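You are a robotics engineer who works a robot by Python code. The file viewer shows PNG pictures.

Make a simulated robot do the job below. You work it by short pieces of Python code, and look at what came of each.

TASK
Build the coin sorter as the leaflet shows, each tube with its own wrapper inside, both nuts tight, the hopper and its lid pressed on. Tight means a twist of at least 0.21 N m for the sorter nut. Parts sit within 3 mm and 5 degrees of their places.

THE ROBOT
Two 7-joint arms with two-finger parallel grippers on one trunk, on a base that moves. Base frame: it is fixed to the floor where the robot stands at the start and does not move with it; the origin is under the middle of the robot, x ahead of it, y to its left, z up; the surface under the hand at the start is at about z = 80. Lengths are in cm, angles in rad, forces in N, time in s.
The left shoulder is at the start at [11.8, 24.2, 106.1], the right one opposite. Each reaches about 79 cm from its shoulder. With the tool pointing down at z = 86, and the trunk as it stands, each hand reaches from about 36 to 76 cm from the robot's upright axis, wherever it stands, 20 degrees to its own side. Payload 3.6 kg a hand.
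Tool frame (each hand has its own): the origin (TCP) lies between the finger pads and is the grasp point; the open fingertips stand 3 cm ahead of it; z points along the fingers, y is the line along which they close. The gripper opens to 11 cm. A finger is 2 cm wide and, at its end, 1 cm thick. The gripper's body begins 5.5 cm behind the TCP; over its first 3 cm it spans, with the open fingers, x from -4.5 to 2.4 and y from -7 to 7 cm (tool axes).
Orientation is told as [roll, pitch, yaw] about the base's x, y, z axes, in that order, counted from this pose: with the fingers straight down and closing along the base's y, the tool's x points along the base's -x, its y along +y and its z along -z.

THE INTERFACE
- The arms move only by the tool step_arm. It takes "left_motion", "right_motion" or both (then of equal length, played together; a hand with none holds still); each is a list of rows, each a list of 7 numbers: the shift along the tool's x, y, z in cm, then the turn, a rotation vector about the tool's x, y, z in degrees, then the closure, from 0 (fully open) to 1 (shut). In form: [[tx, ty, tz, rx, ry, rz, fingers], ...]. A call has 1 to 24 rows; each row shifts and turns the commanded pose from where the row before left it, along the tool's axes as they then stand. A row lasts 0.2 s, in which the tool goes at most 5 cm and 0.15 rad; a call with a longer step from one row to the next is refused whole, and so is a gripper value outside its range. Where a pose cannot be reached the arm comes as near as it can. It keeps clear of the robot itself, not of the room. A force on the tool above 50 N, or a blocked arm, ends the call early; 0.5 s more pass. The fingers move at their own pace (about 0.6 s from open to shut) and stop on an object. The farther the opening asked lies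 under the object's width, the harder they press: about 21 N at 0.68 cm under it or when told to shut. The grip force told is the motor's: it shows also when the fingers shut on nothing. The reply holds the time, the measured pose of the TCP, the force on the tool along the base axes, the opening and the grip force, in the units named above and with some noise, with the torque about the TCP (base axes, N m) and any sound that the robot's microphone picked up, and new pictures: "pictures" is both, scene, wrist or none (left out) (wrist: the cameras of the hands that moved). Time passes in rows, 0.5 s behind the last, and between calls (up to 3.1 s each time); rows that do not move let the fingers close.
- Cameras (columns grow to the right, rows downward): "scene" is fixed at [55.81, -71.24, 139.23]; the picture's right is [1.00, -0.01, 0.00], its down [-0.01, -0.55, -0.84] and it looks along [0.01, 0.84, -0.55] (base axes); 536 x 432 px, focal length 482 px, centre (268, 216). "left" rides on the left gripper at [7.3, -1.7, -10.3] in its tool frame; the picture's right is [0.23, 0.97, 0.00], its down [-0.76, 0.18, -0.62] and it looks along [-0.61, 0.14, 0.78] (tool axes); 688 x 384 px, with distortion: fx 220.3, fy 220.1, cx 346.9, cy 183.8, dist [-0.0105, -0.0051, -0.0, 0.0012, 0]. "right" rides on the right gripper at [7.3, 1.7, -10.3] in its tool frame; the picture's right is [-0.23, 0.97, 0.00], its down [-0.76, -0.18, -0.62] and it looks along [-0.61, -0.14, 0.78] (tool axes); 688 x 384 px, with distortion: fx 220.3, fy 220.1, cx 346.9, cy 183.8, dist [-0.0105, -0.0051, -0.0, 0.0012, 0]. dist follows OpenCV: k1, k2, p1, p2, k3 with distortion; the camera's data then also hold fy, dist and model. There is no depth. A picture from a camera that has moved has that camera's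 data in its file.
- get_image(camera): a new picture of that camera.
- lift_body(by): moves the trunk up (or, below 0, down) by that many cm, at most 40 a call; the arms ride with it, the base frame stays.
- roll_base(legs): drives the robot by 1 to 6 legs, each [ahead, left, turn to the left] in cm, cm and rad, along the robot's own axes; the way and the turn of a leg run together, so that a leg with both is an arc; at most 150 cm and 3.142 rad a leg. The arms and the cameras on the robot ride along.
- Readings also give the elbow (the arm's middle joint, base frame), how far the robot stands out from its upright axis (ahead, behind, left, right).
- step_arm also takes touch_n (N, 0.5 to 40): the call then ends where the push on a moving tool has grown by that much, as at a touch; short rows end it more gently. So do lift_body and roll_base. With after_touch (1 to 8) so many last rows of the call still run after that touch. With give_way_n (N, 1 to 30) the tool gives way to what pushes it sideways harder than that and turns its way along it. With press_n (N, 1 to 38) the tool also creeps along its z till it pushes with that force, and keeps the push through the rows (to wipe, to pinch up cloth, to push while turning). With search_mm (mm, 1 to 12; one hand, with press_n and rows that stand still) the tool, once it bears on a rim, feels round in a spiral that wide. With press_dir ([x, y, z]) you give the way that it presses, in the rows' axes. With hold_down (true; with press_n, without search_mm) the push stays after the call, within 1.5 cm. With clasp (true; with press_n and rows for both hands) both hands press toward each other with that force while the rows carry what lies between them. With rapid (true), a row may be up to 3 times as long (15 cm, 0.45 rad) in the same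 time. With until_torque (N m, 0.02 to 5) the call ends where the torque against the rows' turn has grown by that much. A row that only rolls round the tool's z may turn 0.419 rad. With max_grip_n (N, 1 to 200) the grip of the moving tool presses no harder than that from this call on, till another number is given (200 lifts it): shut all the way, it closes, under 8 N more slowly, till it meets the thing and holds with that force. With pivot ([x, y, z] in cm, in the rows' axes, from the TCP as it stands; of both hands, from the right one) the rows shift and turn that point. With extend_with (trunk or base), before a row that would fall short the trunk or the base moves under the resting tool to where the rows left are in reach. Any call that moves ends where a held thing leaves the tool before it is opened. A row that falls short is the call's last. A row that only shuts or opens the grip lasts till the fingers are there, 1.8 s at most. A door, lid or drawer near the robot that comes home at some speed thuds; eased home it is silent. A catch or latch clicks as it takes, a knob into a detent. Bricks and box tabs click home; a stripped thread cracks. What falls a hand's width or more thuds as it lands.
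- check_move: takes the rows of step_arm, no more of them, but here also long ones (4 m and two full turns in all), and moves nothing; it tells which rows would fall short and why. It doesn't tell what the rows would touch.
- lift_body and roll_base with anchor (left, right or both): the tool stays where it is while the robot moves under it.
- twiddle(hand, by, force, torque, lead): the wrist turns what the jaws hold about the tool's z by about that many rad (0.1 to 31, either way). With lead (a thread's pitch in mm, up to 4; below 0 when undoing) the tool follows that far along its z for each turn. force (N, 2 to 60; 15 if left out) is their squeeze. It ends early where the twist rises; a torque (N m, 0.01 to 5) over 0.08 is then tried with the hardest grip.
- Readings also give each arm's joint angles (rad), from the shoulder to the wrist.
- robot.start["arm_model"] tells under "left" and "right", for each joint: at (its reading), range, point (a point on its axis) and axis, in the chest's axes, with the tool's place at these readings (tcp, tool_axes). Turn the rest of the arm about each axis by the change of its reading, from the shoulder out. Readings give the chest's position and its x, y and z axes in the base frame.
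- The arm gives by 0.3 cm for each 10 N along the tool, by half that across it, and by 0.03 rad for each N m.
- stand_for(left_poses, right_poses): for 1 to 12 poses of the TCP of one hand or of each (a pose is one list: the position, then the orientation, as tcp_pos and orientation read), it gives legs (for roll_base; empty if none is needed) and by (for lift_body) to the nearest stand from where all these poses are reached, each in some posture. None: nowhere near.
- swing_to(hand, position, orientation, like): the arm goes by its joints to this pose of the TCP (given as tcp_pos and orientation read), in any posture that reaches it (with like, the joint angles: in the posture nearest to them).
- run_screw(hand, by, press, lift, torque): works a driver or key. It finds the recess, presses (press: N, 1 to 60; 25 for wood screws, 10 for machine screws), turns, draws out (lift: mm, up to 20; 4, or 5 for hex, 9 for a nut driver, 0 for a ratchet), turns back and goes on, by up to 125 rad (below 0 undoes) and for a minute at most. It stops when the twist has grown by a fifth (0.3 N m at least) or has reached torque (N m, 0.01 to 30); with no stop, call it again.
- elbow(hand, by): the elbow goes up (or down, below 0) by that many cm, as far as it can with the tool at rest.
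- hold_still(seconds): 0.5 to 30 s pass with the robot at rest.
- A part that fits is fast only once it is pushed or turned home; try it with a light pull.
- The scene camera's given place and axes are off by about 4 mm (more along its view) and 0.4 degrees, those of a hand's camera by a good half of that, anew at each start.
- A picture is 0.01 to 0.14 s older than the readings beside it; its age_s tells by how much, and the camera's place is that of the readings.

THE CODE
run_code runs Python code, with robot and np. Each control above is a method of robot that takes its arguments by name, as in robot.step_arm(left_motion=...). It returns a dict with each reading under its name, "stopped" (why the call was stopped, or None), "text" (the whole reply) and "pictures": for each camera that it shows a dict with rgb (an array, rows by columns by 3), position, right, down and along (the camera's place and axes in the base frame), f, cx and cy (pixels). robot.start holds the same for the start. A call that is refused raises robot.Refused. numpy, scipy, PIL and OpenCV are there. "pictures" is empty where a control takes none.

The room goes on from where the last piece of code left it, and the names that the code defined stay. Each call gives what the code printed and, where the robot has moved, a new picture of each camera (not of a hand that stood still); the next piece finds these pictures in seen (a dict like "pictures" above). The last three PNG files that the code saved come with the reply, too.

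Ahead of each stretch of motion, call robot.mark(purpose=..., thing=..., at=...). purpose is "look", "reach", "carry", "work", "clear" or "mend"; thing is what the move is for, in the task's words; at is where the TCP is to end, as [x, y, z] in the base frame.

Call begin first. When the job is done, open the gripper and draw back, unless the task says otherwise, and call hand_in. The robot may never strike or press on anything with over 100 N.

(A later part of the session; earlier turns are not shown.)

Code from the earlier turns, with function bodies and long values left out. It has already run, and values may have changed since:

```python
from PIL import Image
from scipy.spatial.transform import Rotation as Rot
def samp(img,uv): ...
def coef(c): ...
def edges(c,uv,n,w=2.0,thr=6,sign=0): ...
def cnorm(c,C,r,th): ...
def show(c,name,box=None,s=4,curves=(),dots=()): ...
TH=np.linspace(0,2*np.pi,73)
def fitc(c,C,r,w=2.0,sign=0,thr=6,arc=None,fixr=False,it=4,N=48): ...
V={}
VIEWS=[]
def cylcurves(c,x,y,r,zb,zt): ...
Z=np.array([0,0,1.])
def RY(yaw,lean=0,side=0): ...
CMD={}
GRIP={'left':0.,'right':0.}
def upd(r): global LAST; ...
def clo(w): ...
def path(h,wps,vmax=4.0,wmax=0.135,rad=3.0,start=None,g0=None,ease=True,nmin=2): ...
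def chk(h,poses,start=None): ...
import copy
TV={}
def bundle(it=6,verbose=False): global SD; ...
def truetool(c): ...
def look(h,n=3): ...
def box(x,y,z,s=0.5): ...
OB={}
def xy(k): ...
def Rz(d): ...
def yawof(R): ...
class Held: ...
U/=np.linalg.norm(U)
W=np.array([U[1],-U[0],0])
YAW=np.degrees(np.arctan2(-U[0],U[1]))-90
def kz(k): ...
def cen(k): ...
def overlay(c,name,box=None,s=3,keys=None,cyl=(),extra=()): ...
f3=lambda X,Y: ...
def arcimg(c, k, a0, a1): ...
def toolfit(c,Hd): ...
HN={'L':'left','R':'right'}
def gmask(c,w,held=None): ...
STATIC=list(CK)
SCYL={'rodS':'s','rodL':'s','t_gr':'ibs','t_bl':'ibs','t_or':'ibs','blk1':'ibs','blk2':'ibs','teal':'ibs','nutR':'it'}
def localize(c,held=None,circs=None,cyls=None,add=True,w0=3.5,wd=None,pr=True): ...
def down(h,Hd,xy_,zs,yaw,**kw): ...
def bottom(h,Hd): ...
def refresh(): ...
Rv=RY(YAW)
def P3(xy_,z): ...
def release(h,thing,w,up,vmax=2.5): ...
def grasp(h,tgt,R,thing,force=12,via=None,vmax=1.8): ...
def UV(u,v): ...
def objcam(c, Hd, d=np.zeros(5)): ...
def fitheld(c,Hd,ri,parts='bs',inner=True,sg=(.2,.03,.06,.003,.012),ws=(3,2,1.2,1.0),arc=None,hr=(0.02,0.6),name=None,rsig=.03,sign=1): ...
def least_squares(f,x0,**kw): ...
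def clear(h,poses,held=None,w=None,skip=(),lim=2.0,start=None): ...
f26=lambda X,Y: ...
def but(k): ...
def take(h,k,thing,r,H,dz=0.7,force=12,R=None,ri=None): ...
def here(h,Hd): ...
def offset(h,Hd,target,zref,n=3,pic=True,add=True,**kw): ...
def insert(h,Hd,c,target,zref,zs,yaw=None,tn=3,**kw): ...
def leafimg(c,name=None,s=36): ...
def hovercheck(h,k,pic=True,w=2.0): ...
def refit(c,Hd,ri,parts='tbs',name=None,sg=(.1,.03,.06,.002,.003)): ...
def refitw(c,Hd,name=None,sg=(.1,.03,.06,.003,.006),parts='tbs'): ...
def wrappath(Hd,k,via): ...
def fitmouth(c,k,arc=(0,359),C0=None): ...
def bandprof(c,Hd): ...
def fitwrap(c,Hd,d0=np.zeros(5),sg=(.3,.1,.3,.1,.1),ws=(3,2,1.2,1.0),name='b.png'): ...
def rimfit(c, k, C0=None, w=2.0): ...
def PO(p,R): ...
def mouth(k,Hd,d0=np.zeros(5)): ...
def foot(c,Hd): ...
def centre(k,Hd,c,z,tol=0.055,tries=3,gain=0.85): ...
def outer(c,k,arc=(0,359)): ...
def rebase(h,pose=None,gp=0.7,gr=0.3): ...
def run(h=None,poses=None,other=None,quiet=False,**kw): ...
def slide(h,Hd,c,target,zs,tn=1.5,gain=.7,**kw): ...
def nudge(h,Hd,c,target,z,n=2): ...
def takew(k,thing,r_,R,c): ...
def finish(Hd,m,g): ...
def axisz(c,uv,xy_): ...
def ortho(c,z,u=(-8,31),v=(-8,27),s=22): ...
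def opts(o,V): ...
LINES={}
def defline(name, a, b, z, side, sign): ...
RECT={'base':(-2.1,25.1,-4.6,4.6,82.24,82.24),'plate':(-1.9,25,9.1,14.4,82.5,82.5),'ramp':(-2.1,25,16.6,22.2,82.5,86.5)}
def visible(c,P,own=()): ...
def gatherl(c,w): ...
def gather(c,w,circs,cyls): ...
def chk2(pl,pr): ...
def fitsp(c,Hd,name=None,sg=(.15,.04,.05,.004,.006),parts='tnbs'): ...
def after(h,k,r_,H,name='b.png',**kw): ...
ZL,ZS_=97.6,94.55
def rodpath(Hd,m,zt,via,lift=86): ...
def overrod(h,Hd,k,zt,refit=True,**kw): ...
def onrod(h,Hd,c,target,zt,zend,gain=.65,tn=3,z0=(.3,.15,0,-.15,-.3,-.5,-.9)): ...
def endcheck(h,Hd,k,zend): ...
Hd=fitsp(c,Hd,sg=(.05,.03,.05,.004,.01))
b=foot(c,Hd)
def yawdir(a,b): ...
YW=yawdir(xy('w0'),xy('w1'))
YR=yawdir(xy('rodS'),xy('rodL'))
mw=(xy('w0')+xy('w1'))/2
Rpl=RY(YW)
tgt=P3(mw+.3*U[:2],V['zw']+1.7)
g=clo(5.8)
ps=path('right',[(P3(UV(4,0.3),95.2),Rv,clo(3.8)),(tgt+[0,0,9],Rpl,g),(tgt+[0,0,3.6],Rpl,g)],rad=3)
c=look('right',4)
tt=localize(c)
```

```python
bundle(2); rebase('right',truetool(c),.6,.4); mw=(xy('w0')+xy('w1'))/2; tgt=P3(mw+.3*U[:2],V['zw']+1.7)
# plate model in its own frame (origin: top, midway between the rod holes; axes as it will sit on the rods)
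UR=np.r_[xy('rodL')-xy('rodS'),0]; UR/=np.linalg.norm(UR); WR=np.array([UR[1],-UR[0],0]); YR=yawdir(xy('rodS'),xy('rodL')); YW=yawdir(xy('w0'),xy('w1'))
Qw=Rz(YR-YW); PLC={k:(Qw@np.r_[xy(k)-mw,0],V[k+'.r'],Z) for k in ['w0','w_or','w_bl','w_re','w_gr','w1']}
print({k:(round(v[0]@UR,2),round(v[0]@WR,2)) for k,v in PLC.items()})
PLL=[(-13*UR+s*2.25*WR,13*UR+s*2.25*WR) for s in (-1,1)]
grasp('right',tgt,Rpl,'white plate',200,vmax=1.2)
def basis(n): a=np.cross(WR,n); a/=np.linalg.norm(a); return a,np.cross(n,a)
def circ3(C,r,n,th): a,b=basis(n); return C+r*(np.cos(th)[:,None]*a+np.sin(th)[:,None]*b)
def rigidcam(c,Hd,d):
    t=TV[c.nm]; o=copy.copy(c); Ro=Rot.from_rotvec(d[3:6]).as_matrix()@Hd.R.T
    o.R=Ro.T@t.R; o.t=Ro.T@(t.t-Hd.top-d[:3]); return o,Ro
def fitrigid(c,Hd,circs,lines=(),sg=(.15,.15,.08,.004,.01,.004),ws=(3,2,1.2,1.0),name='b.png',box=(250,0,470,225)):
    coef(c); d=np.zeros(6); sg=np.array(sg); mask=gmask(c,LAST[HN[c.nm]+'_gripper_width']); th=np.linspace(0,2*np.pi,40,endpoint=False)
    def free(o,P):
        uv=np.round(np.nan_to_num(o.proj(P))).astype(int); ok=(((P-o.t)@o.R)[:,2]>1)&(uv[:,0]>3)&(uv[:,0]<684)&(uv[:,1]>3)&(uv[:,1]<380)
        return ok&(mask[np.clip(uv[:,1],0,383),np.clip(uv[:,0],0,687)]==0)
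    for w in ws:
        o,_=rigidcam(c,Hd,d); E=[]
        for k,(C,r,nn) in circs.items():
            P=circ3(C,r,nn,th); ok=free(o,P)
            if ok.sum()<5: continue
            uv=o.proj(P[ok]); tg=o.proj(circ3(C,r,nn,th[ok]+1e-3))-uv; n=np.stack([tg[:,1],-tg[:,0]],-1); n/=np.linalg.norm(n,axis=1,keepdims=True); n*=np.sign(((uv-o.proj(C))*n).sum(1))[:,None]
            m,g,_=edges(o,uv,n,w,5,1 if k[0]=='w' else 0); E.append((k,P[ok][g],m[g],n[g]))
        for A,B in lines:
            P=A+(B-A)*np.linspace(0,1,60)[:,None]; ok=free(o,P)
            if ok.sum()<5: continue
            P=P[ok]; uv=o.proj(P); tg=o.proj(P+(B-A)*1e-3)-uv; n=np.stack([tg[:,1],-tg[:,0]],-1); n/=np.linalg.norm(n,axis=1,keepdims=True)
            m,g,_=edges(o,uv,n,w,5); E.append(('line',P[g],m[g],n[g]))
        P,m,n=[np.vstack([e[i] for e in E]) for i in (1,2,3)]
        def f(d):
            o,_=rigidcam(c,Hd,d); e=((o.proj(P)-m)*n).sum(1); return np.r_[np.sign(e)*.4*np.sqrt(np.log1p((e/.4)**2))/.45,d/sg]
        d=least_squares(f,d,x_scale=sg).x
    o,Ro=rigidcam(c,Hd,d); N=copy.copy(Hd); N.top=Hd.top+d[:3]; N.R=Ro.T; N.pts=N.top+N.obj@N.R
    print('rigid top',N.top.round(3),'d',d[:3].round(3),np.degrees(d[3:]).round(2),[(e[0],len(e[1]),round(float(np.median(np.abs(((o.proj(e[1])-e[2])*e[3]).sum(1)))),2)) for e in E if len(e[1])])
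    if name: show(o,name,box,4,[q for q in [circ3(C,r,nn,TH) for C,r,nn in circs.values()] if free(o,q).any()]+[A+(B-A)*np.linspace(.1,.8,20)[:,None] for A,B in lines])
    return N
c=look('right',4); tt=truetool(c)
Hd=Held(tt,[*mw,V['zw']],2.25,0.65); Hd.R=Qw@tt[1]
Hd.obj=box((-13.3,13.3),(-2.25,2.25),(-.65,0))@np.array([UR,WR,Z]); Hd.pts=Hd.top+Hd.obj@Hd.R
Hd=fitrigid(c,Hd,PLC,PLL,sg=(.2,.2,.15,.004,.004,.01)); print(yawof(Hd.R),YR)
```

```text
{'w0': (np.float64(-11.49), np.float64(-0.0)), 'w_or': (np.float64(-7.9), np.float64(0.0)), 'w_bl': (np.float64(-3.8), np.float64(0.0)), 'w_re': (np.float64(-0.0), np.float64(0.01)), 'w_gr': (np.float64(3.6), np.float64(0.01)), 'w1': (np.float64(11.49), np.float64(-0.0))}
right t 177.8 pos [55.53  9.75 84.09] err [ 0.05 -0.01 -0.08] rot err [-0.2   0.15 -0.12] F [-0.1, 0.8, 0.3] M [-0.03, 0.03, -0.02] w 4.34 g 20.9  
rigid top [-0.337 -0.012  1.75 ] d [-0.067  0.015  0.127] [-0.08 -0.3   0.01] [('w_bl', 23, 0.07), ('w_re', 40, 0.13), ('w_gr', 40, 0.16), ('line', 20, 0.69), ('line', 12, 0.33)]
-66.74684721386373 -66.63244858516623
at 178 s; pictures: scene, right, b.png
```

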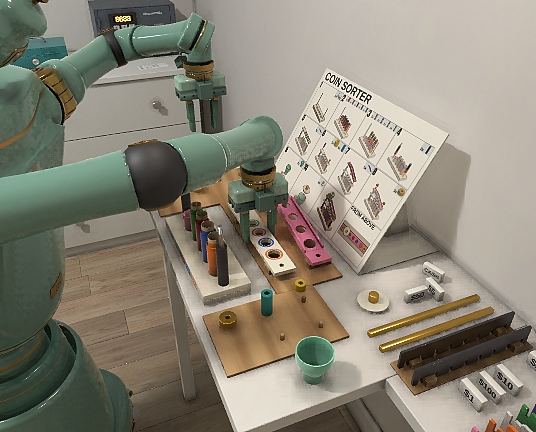

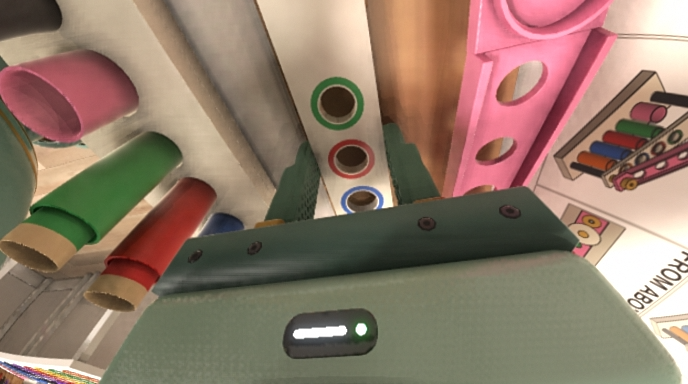

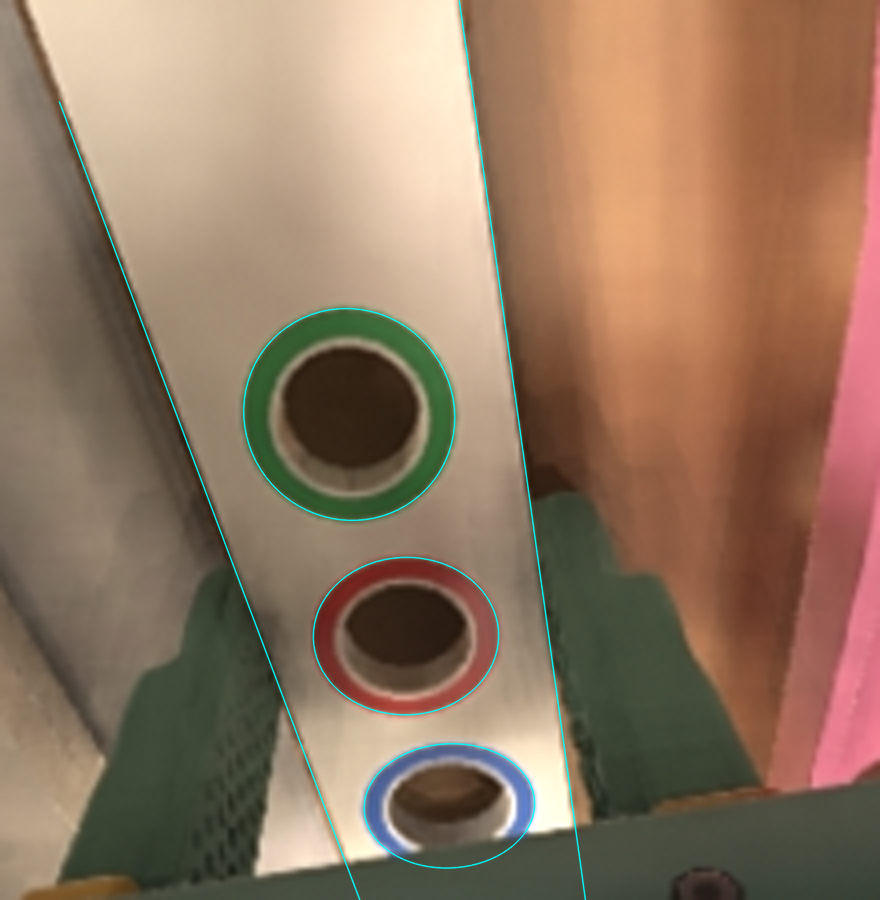

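```python
PLL=[(-13*UR+s*2.2*WR,13*UR+s*2.2*WR) for s in (-1,1)]
Hd=fitrigid(c,Hd,PLC,PLL,sg=(.1,.1,.1,.003,.004,.005),name=None)
for k in ['w0','w1','w_gr','w_re','w_bl','w_or']: STATIC.remove(k)
RECT.pop('plate'); rebase('right',tt,.5,.3)
MID=(xy('rodS')+xy('rodL'))/2
def ppose(Hd,m,zb,dy=0):
    R=Rz(dy)@Hd.R; return np.array([m[0],m[1],zb+Hd.H])-R@Hd.top,R
dy0=yawof(CMD['right'][1])-yawof(Hd.R)
cp=path('right',[ppose(Hd,here('right',Hd),89,dy0),ppose(Hd,MID+5.5*W[:2],99.6),ppose(Hd,MID,99.8),ppose(Hd,MID,ZL+1.2)],rad=3,vmax=3.2)+[(*ppose(Hd,MID,ZL+z),1.0) for z in (.9,.65,.45)]
fin=path('right',[ppose(Hd,MID,90.5)],start=cp[-1][:2])
clear('right',cp,Hd.pts,4.4); clear('right',fin,None,4.4,start=cp[-1][:2]); chk('right',cp+fin[-1:]); print(len(cp))
```

```text
rigid top [-0.311 -0.004  1.694] d [ 0.026  0.007 -0.056] [0.01 0.34 0.1 ] [('w_bl', 22, 0.09), ('w_re', 40, 0.12), ('w_gr', 40, 0.08), ('line', 20, 0.09), ('line', 13, 0.28)]
clearance {'zmin/fing': 81.43, 'rodL/held': 0.45}
clearance {'zmin/fing': 89.82, 'w_re/fing': 1.13, 't_re/fing': 1.48}
every row is in reach
13
at 178 s; pictures: scene
```

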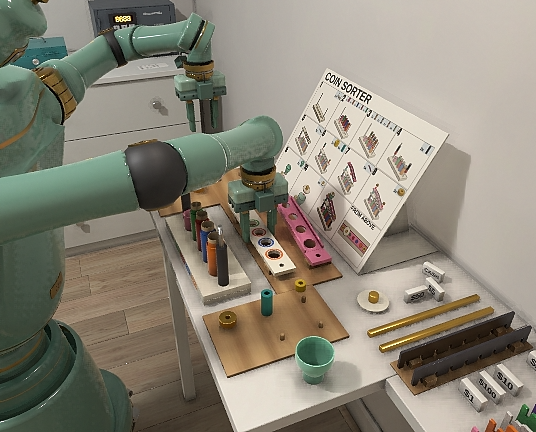

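```python
cp=cp[:-1]
robot.mark(purpose='carry',thing='white plate',at=fin[-1][0].tolist())
r=run('right',cp)
def holes(c,Hd,M,ks):
    p,R=truetool(c); out=[]
    for k,rod in zip(ks,('rodS','rodL')):
        q=p+R@(Hd.top+(M[k][0]-[0,0,Hd.H])@Hd.R); d=q[:2]-xy(rod); out.append(np.r_[d,q[2]]); print(rod,'hole-rod u,v',round(d@UR[:2],3),round(d@WR[:2],3),'underside z',round(q[2],2))
    return np.array(out)
c=look('right',4); Hd=fitrigid(c,Hd,PLC,PLL,sg=(.05,.05,.05,.003,.01,.004),name=None); tt=localize(c,Hd.pts); print('seen-cmd',tt[0]-CMD['right'][0],np.degrees(Rot.from_matrix(tt[1]@CMD['right'][1].T).as_rotvec()))
hh=holes(c,Hd,PLC,('w0','w1'))
def lineov(): return [opts(dict(k=k,h=np.linspace(0,1,20)),V) for k,_,_ in LINES.values()]
overlay(c,'a.png',(200,0,600,240),4,keys=STATIC,cyl=SCYL,extra=lineov());
cs=look('scene',6); p,R=tt; cur=[p+(Hd.top+q@Hd.R)@R.T for q in [circ3(C,r_,nn,TH) for C,r_,nn in PLC.values()]+[np.array(l) for l in PLL]]
show(cs,'b.png',(150,125,260,245),8,cur+[(a,(255,255,0)) for a in cylcurves(cs,*xy('rodS'),.4,90.5,ZS_)+cylcurves(cs,*xy('rodL'),.4,90.5,ZL)]);
```

```text
right t 180.5 pos [ 44.56   4.98 100.7 ] err [-0.14 -0.03  0.1 ] rot err [-0.04  0.01  0.02] F [-0.8, 0.4, -1.4] M [0.0, 0.02, -0.01] w 4.34 g 20.4  
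rigid top [-0.31  -0.006  1.696] d [ 0.001 -0.002  0.002] [-0.01  0.15  0.05] [('w_bl', 23, 0.09), ('w_re', 40, 0.11), ('w_gr', 40, 0.1), ('line', 19, 0.12), ('line', 11, 0.07)]
loc R 66 d [0.03 0.04 0.02] sd [0.033 0.037 0.052] {'p0': (32, 0.18), 'yel': (6, 0.16), 'b_far': (19, 0.1), 'mm_near': (21, 0.15), 'mm_end': (33, 0.15), 'rm_far': (13, 0.15)}
seen-cmd [-0.107 -0.072  0.109] [-0.057  0.    -0.007]
rodS hole-rod u,v -0.013 -0.142 underside z 98.34
rodL hole-rod u,v -0.035 -0.118 underside z 98.38
at 181 s; pictures: scene, right, a.png, b.png
```

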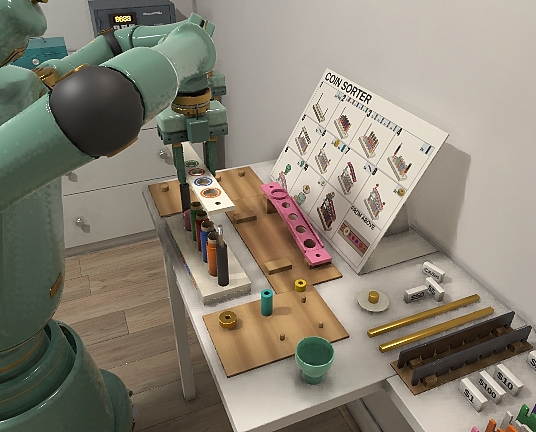

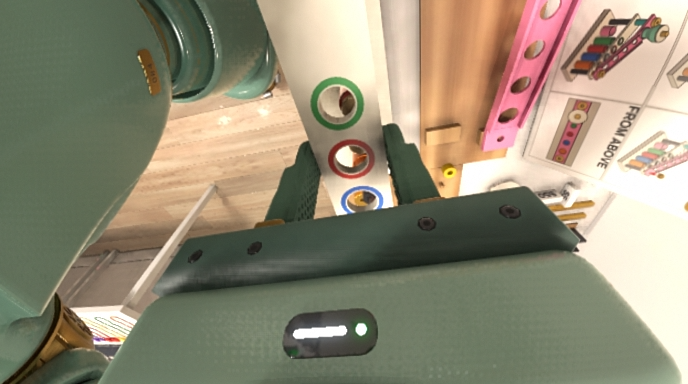

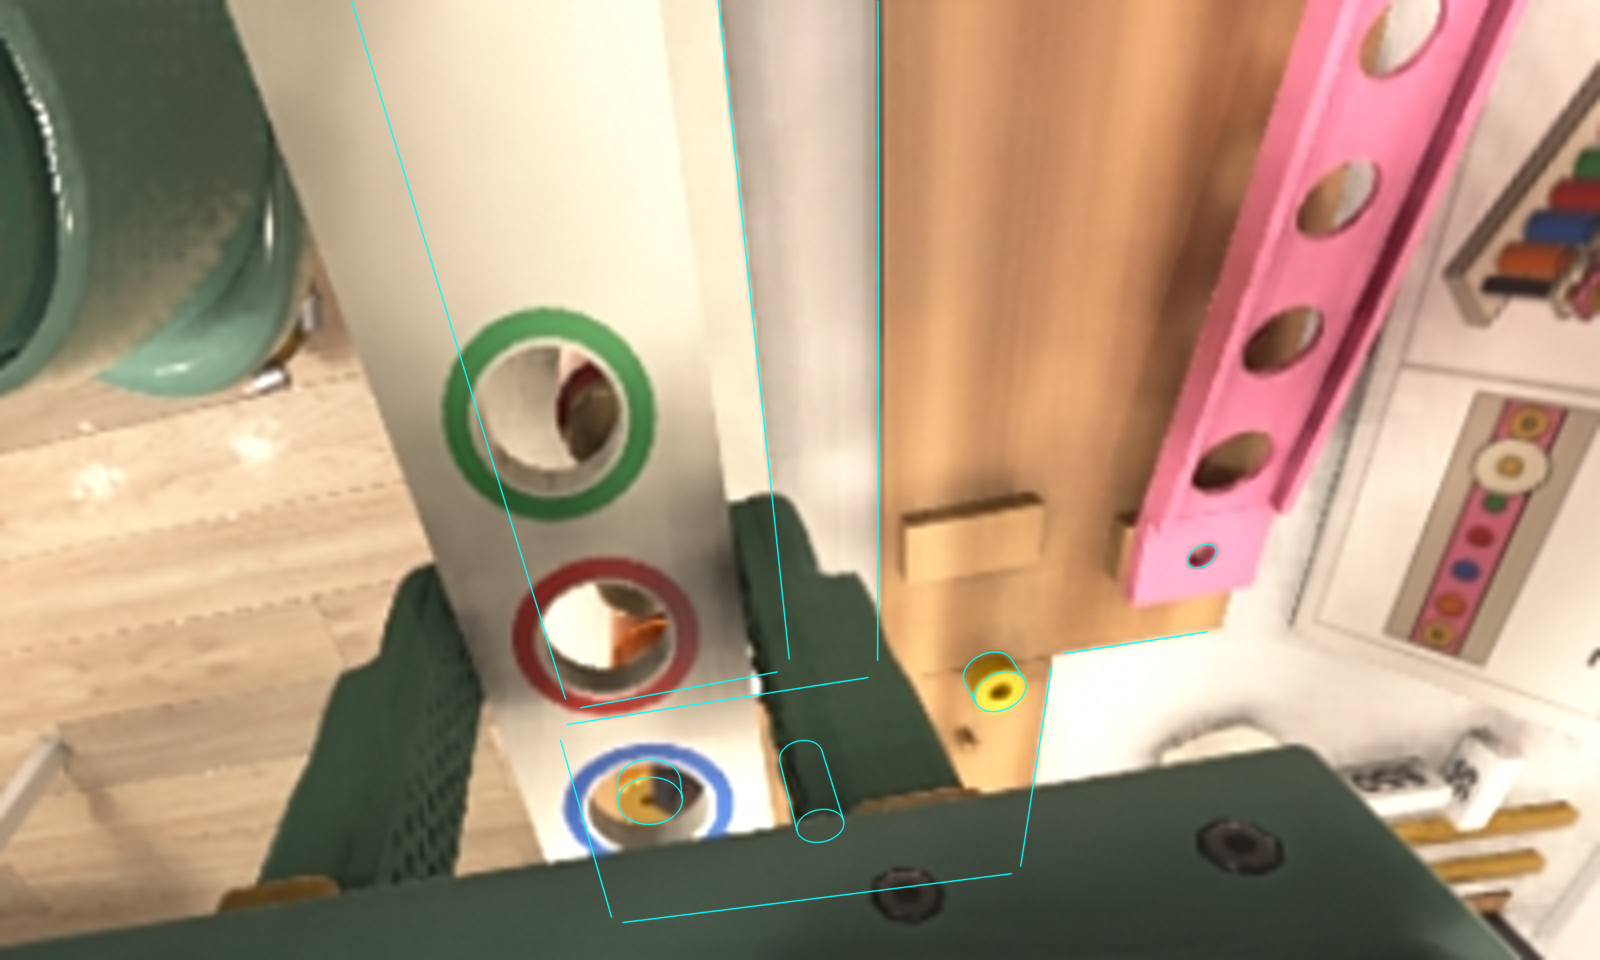

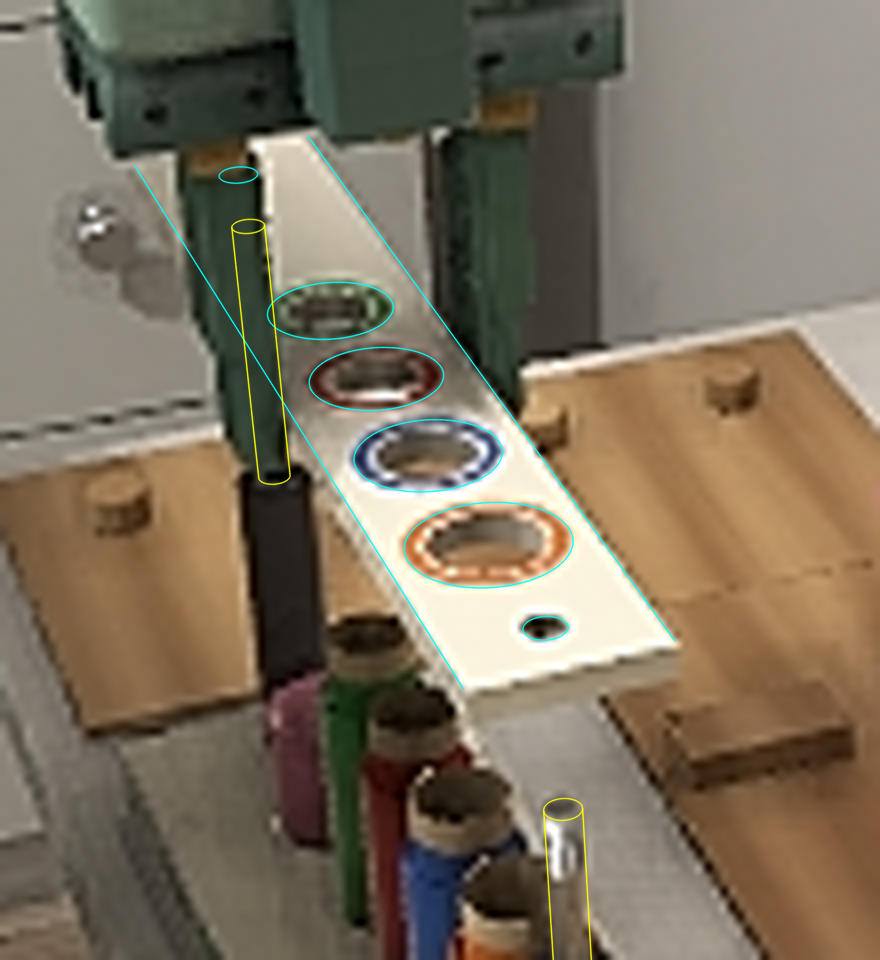

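```python
def plate_down(c,Hd,hh,zs,zref,gain=.75,wgt=(.5,.5),tn=1.5,gyaw=0.0):
    p,R=CMD['right']; s=truetool(c)[0]-p; p=p+s*[gain,gain,1]; CMD['right']=(p,R)
    d=-(wgt[0]*hh[0,:2]+wgt[1]*hh[1,:2])*gain; dyaw=gyaw*np.degrees((hh[1,:2]-hh[0,:2])@WR[:2]/23)
    return run('right',[(p+[*(d*min(1,(i+1)/2)),z-zref],Rz(dyaw*min(1,(i+1)/2))@R,GRIP['right']) for i,z in enumerate(zs)],touch_n=tn)
zs=ZL+np.array([.55,.35,.18,.03,-.12,-.3,-.55,-.85,-1.15,-1.35,-1.5,-1.65,-1.9,-2.25,-2.6])
r=plate_down(c,Hd,hh,zs,hh[1,2],wgt=(.2,.8))
def platecheck(Hd,M,L,ks,box=(150,125,260,265)):
    c=look('right',4); Hd=fitrigid(c,Hd,M,L,sg=(.05,.05,.05,.003,.03,.01),name=None); tt=localize(c,Hd.pts,pr=False); print('seen-cmd',tt[0]-CMD['right'][0],np.degrees(Rot.from_matrix(tt[1]@CMD['right'][1].T).as_rotvec()))
    hh=holes(c,Hd,M,ks); cs=look('scene',6); p,R=tt; cur=[p+(Hd.top+q@Hd.R)@R.T for q in [circ3(C,r_,nn,TH) for C,r_,nn in M.values()]+[np.array(l) for l in L]]
    Image.fromarray(np.hstack([show(cs,None,box,7,cur+[(a,(255,255,0)) for a in cylcurves(cs,*xy('rodS'),.4,90.5,ZS_)+cylcurves(cs,*xy('rodL'),.4,90.5,ZL)]),show(cs,None,box,7)])).save('b.png')
    return c,Hd,hh
c,Hd,hh=platecheck(Hd,PLC,PLL,('w0','w1'))
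```

```text
right t 183.9 pos [44.67  5.16 97.21] err [-0.03  0.14 -0.12] rot err [-0.01 -0.06 -0.06] F [-0.7, -0.4, -1.5] M [0.0, 0.05, -0.01] w 4.34 g 20.7  
rigid top [-0.308 -0.006  1.692] d [ 0.002 -0.    -0.003] [-0.    0.04 -0.  ] [('w_bl', 23, 0.08), ('w_re', 40, 0.11), ('w_gr', 40, 0.08), ('line', 20, 0.16), ('line', 6, 0.18)]
seen-cmd [ 0.015  0.107 -0.139] [-0.014 -0.059 -0.092]
rodS hole-rod u,v 0.112 0.025 underside z 94.81
rodL hole-rod u,v 0.09 0.081 underside z 94.88
at 184 s; pictures: scene, right, b.png
```

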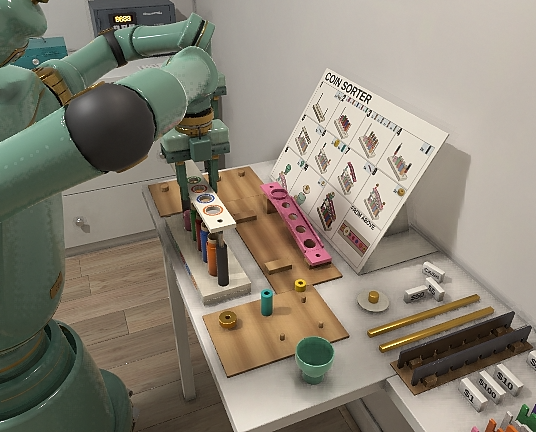

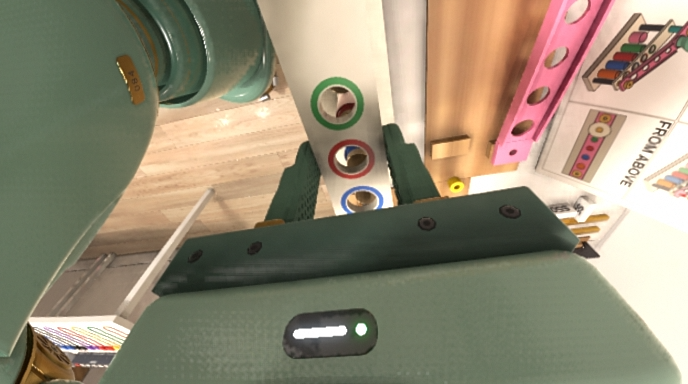

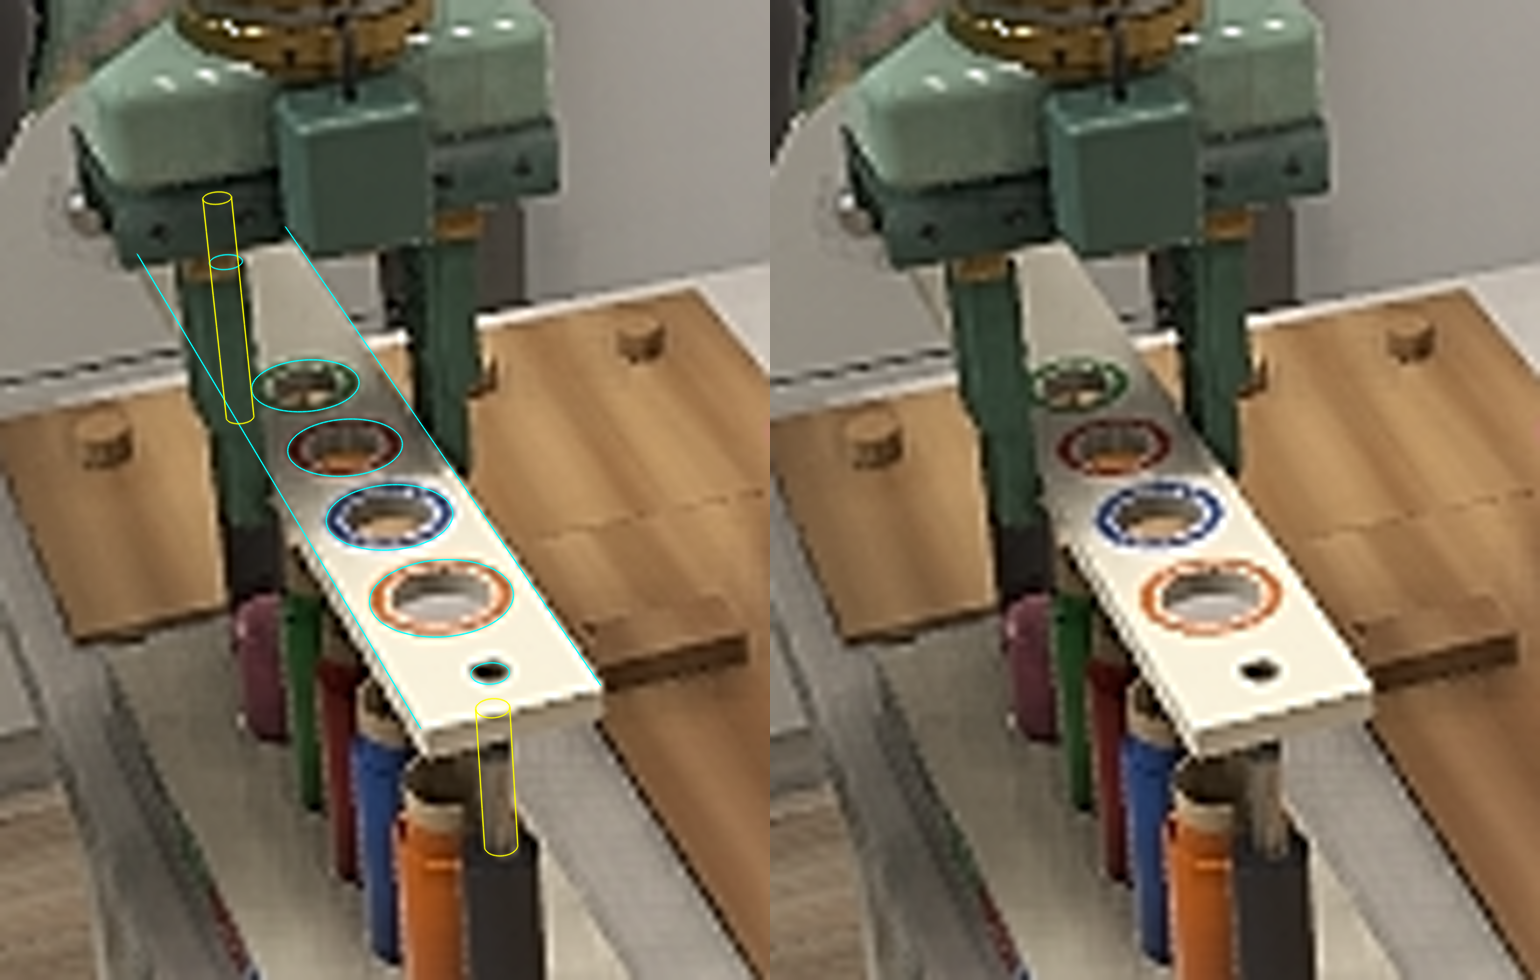

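```python
zs=np.r_[ZS_+np.array([.15,.03,-.1,-.25,-.45,-.75,-1.05,-1.3,-1.45,-1.6,-1.8,-2.2,-2.7,-3.2]),90.5+np.array([.5,.28,.12,0,-.12,-.24,-.36])]
r=plate_down(c,Hd,hh,zs,hh[0,2],gain=.55,wgt=(.8,.2),tn=2)
c,Hd,hh=platecheck(Hd,PLC,PLL,('w0','w1'),box=(150,150,260,290))
```

```text
right t 186.3 pos [44.77  5.05 95.61] err [ 0.05  0.04 -0.  ] rot err [-0.02 -0.04  0.  ] F [1.0, -0.2, -0.7] M [0.04, 0.02, 0.01] w 4.34 g 21.3 STOP stopped in row 10 (right hand): the force on the tool changed by as much as was asked; the commanded pose now lies on the row's line, as far along as the tool got
rigid top [-0.307 -0.006  1.691] d [ 0.     0.    -0.002] [ 0.   -0.17 -0.04] [('w_bl', 23, 0.09), ('w_re', 40, 0.11), ('w_gr', 40, 0.07), ('line', 20, 0.43), ('line', 6, 0.21)]
seen-cmd [ 0.058  0.007 -0.04 ] [-0.027 -0.031 -0.023]
rodS hole-rod u,v -0.007 0.057 underside z 93.24
rodL hole-rod u,v -0.029 0.069 underside z 93.23
at 186 s; pictures: scene, right, b.png
```

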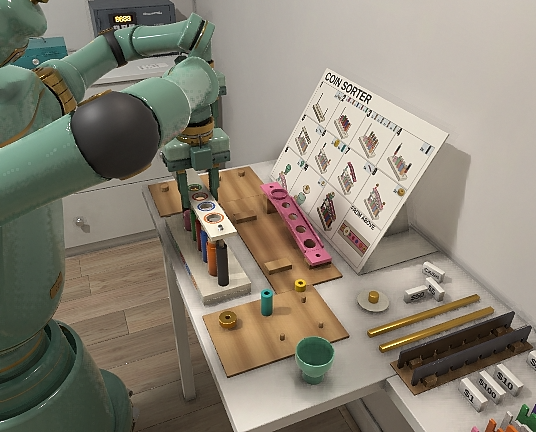

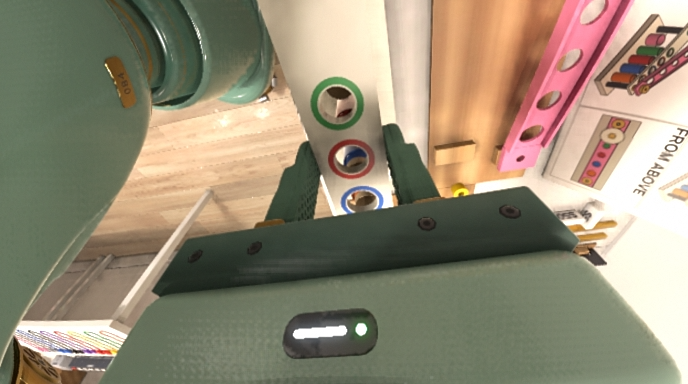

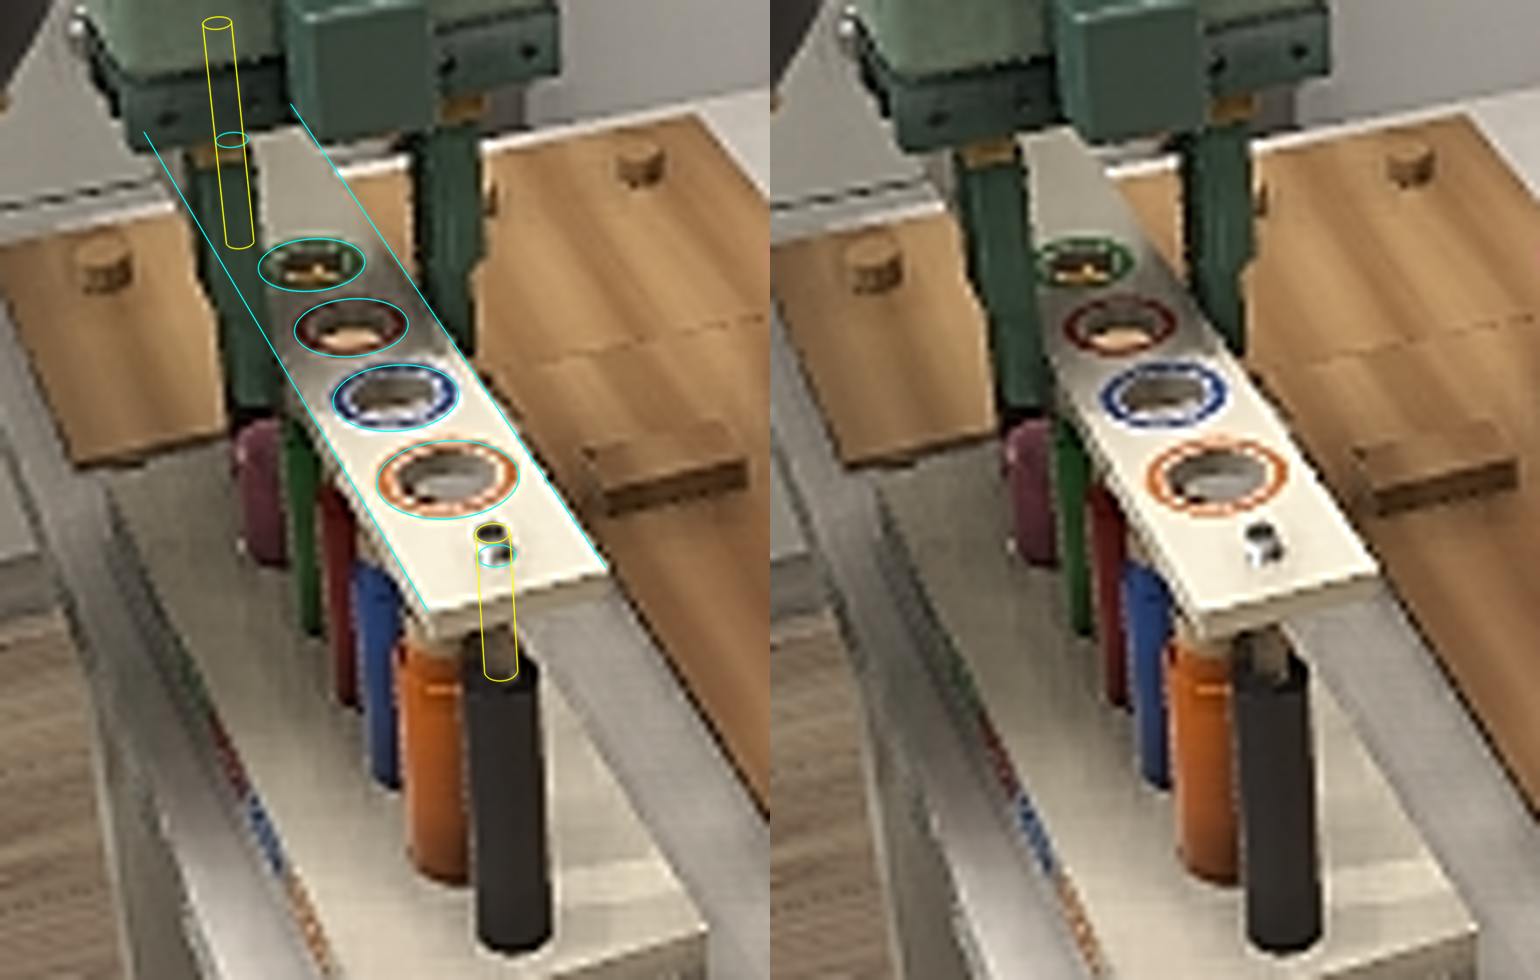

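```python
z0=hh[0,2]; zs=np.r_[z0+np.array([.02,0,-.06,-.14,-.25,-.4,-.65,-1.0,-1.45,-1.9]),90.5+np.array([.5,.28,.12,0,-.12,-.24,-.36])]
r=plate_down(c,Hd,hh,zs,hh[0,2],gain=1.0,wgt=(1,0),tn=2)
c,Hd,hh=platecheck(Hd,PLC,PLL,('w0','w1'),box=(150,150,260,290))
```

```text
right t 189.6 pos [44.75  5.01 93.22] err [ 0.03 -0.    0.01] rot err [-0.09  0.06 -0.04] F [-1.3, -1.5, -1.7] M [0.0, 0.03, 0.0] w 4.34 g 20.8 STOP stopped in row 14 (right hand): the force on the tool changed by as much as was asked; the commanded pose now lies on the row's line, as far along as the tool got
rigid top [-0.311 -0.005  1.698] d [-0.004  0.001  0.007] [-0.02 -0.1  -0.02] [('w_bl', 22, 0.06), ('w_re', 40, 0.12), ('w_gr', 40, 0.08), ('line', 14, 0.24), ('line', 8, 0.12)]
seen-cmd [0.101 0.    0.01 ] [-0.093  0.049 -0.044]
rodS hole-rod u,v -0.046 0.09 underside z 90.91
rodL hole-rod u,v -0.068 0.102 underside z 90.85
at 190 s; pictures: scene, right, b.png
```

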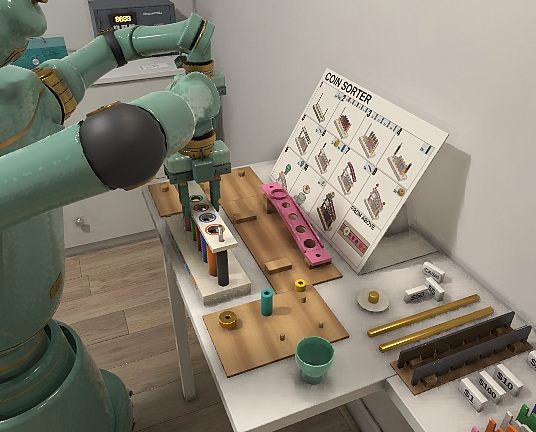

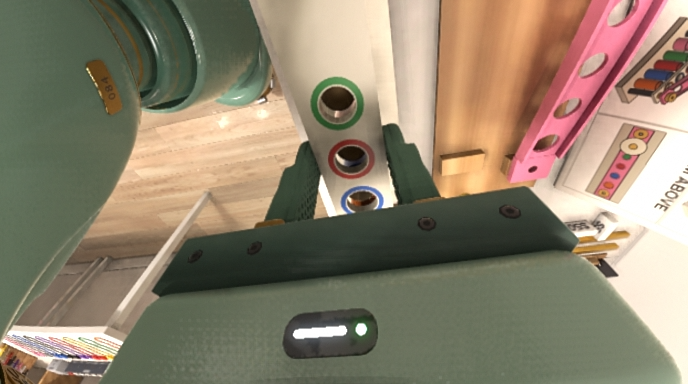

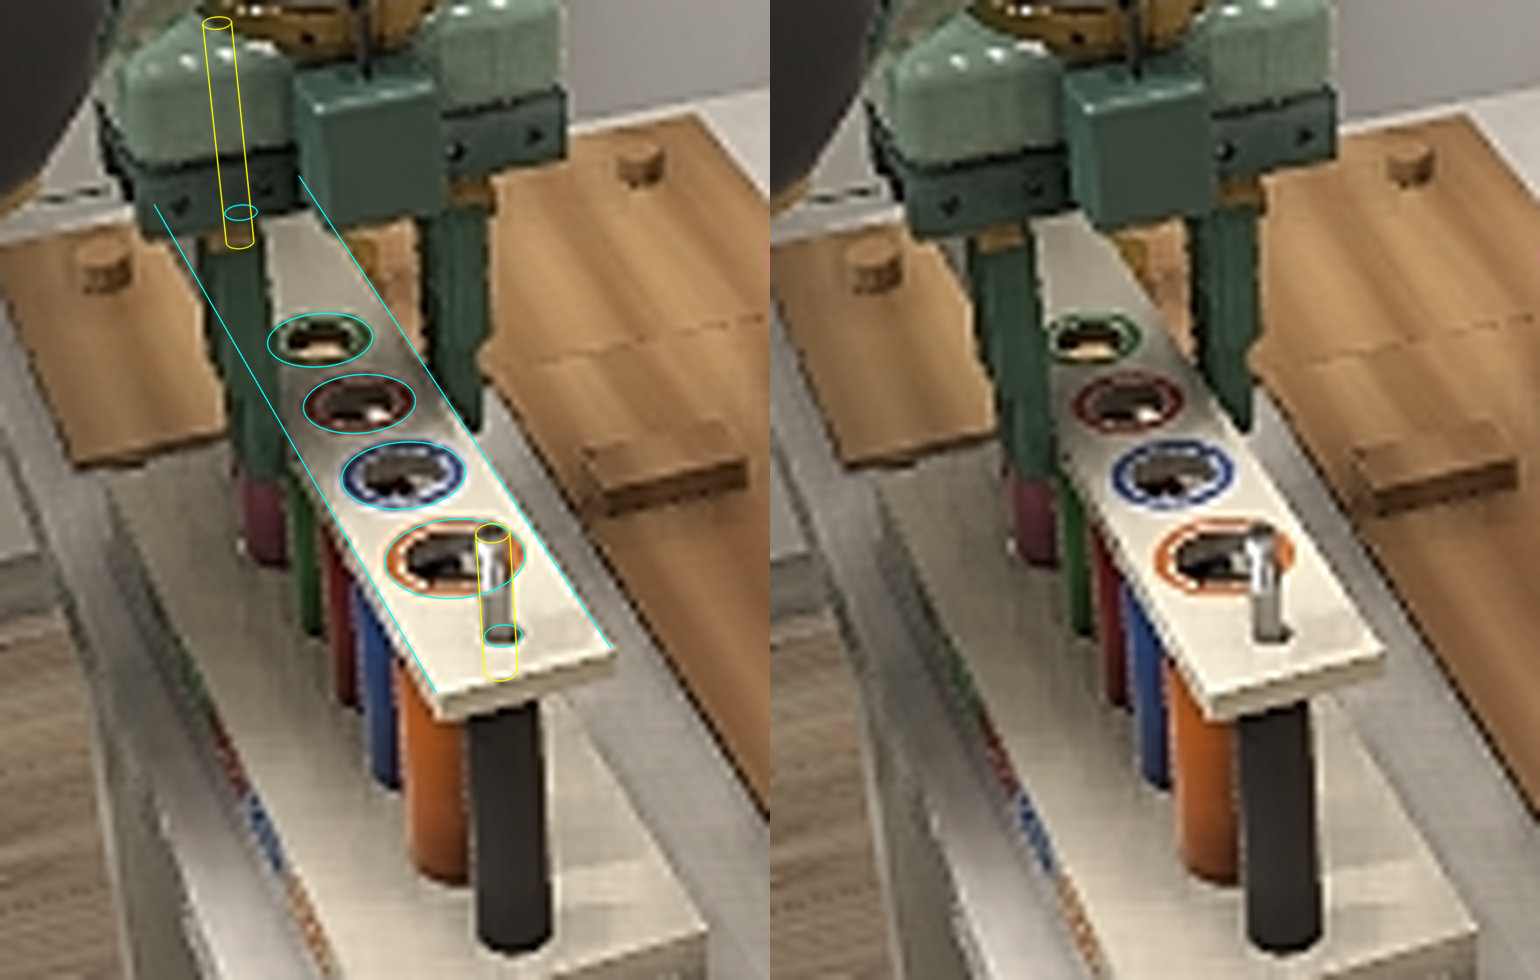

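```python
cg=[v for v in VIEWS if v.id==65][0]
for cc in (cg,c):
  o,_=rigidcam(cc,Hd,np.zeros(6))
  for k,rh in (('w_re',1.0),('w_gr',.95),('w_bl',1.1)):
    C=PLC[k][0]; d=C-o.t; ph=np.arctan2(d[1],d[0])
    f=fitc(o,C,rh,w=1.5,sign=1,arc=(ph+2,ph+4.3))
    rr=[]
    for r_ in np.arange(rh-.15,rh+.15,.01):
        uv,n=cnorm(o,C,r_,np.linspace(ph+2.4,ph+3.9,12)); rr.append(np.abs((samp(coef(o),uv+.4*n)-samp(coef(o),uv-.4*n)).mean()))
    r_=rh-.15+.01*np.argmax(rr); out=[]
    for dz in np.arange(.3,1.3,.04):
        uv,n=cnorm(o,C-[0,0,dz],r_,np.linspace(ph-.5,ph+.5,12)); out.append(np.abs((samp(coef(o),uv+.4*n)-samp(coef(o),uv-.4*n)).mean()))
    print(cc.id,k,round(r_,2),'thickness',round(.3+.04*np.argmax(out),2),round(max(out)))
print(toolfit(c,Hd)[0],LAST['right_wrist_force'],LAST['right_moment'])
```

```text
65 w_re 1.03 thickness 0.82 16
65 w_gr 0.97 thickness 0.78 19
65 w_bl 1.11 thickness 0.78 21
72 w_re 1.03 thickness 1.02 4
72 w_gr 0.97 thickness 0.74 20
72 w_bl 1.1 thickness 0.74 16
[44.929  4.71  91.528] [-1.3, -1.5, -1.7] [0.0, 0.03, 0.0]
at 190 s; pictures: none, as the robot has not moved
```

```python
import inspect
Hd.H=0.8
c,Hd,hh=platecheck(Hd,PLC,PLL,('w0','w1'))
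show(c,'a.png',None,2)
print(LAST['right_tool_force'] if 'right_tool_force' in LAST else [k for k in LAST.keys()])
```

```text
rigid top [-0.311 -0.005  1.699] d [ 0.    -0.     0.001] [-0.02  0.   -0.03] [('w_bl', 22, 0.06), ('w_re', 40, 0.12), ('w_gr', 40, 0.07), ('line', 15, 0.27), ('line', 7, 0.13)]
seen-cmd [0.1   0.    0.011] [-0.093  0.049 -0.044]
rodS hole-rod u,v -0.046 0.094 underside z 90.76
rodL hole-rod u,v -0.068 0.096 underside z 90.7
['stopped', 'text', 'clock', 'left_tcp_pos', 'left_orientation', 'left_wrist_force', 'left_moment', 'left_gripper_width', 'left_grip_force', 'left_joint angles', 'left_elbow', 'right_tcp_pos', 'right_orientation', 'right_wrist_force', 'right_moment', 'right_gripper_width', 'right_grip_force', 'right_joint angles', 'right_elbow', "right joints allow a turn about the tool's z of", 'trunk travel left (down, up)', 'robot x, y, heading', 'stands out', 'chest position', 'chest axes', 'stopped in row 14 (right hand)', 'pictures']
at 190 s; pictures: b.png, a.png
```

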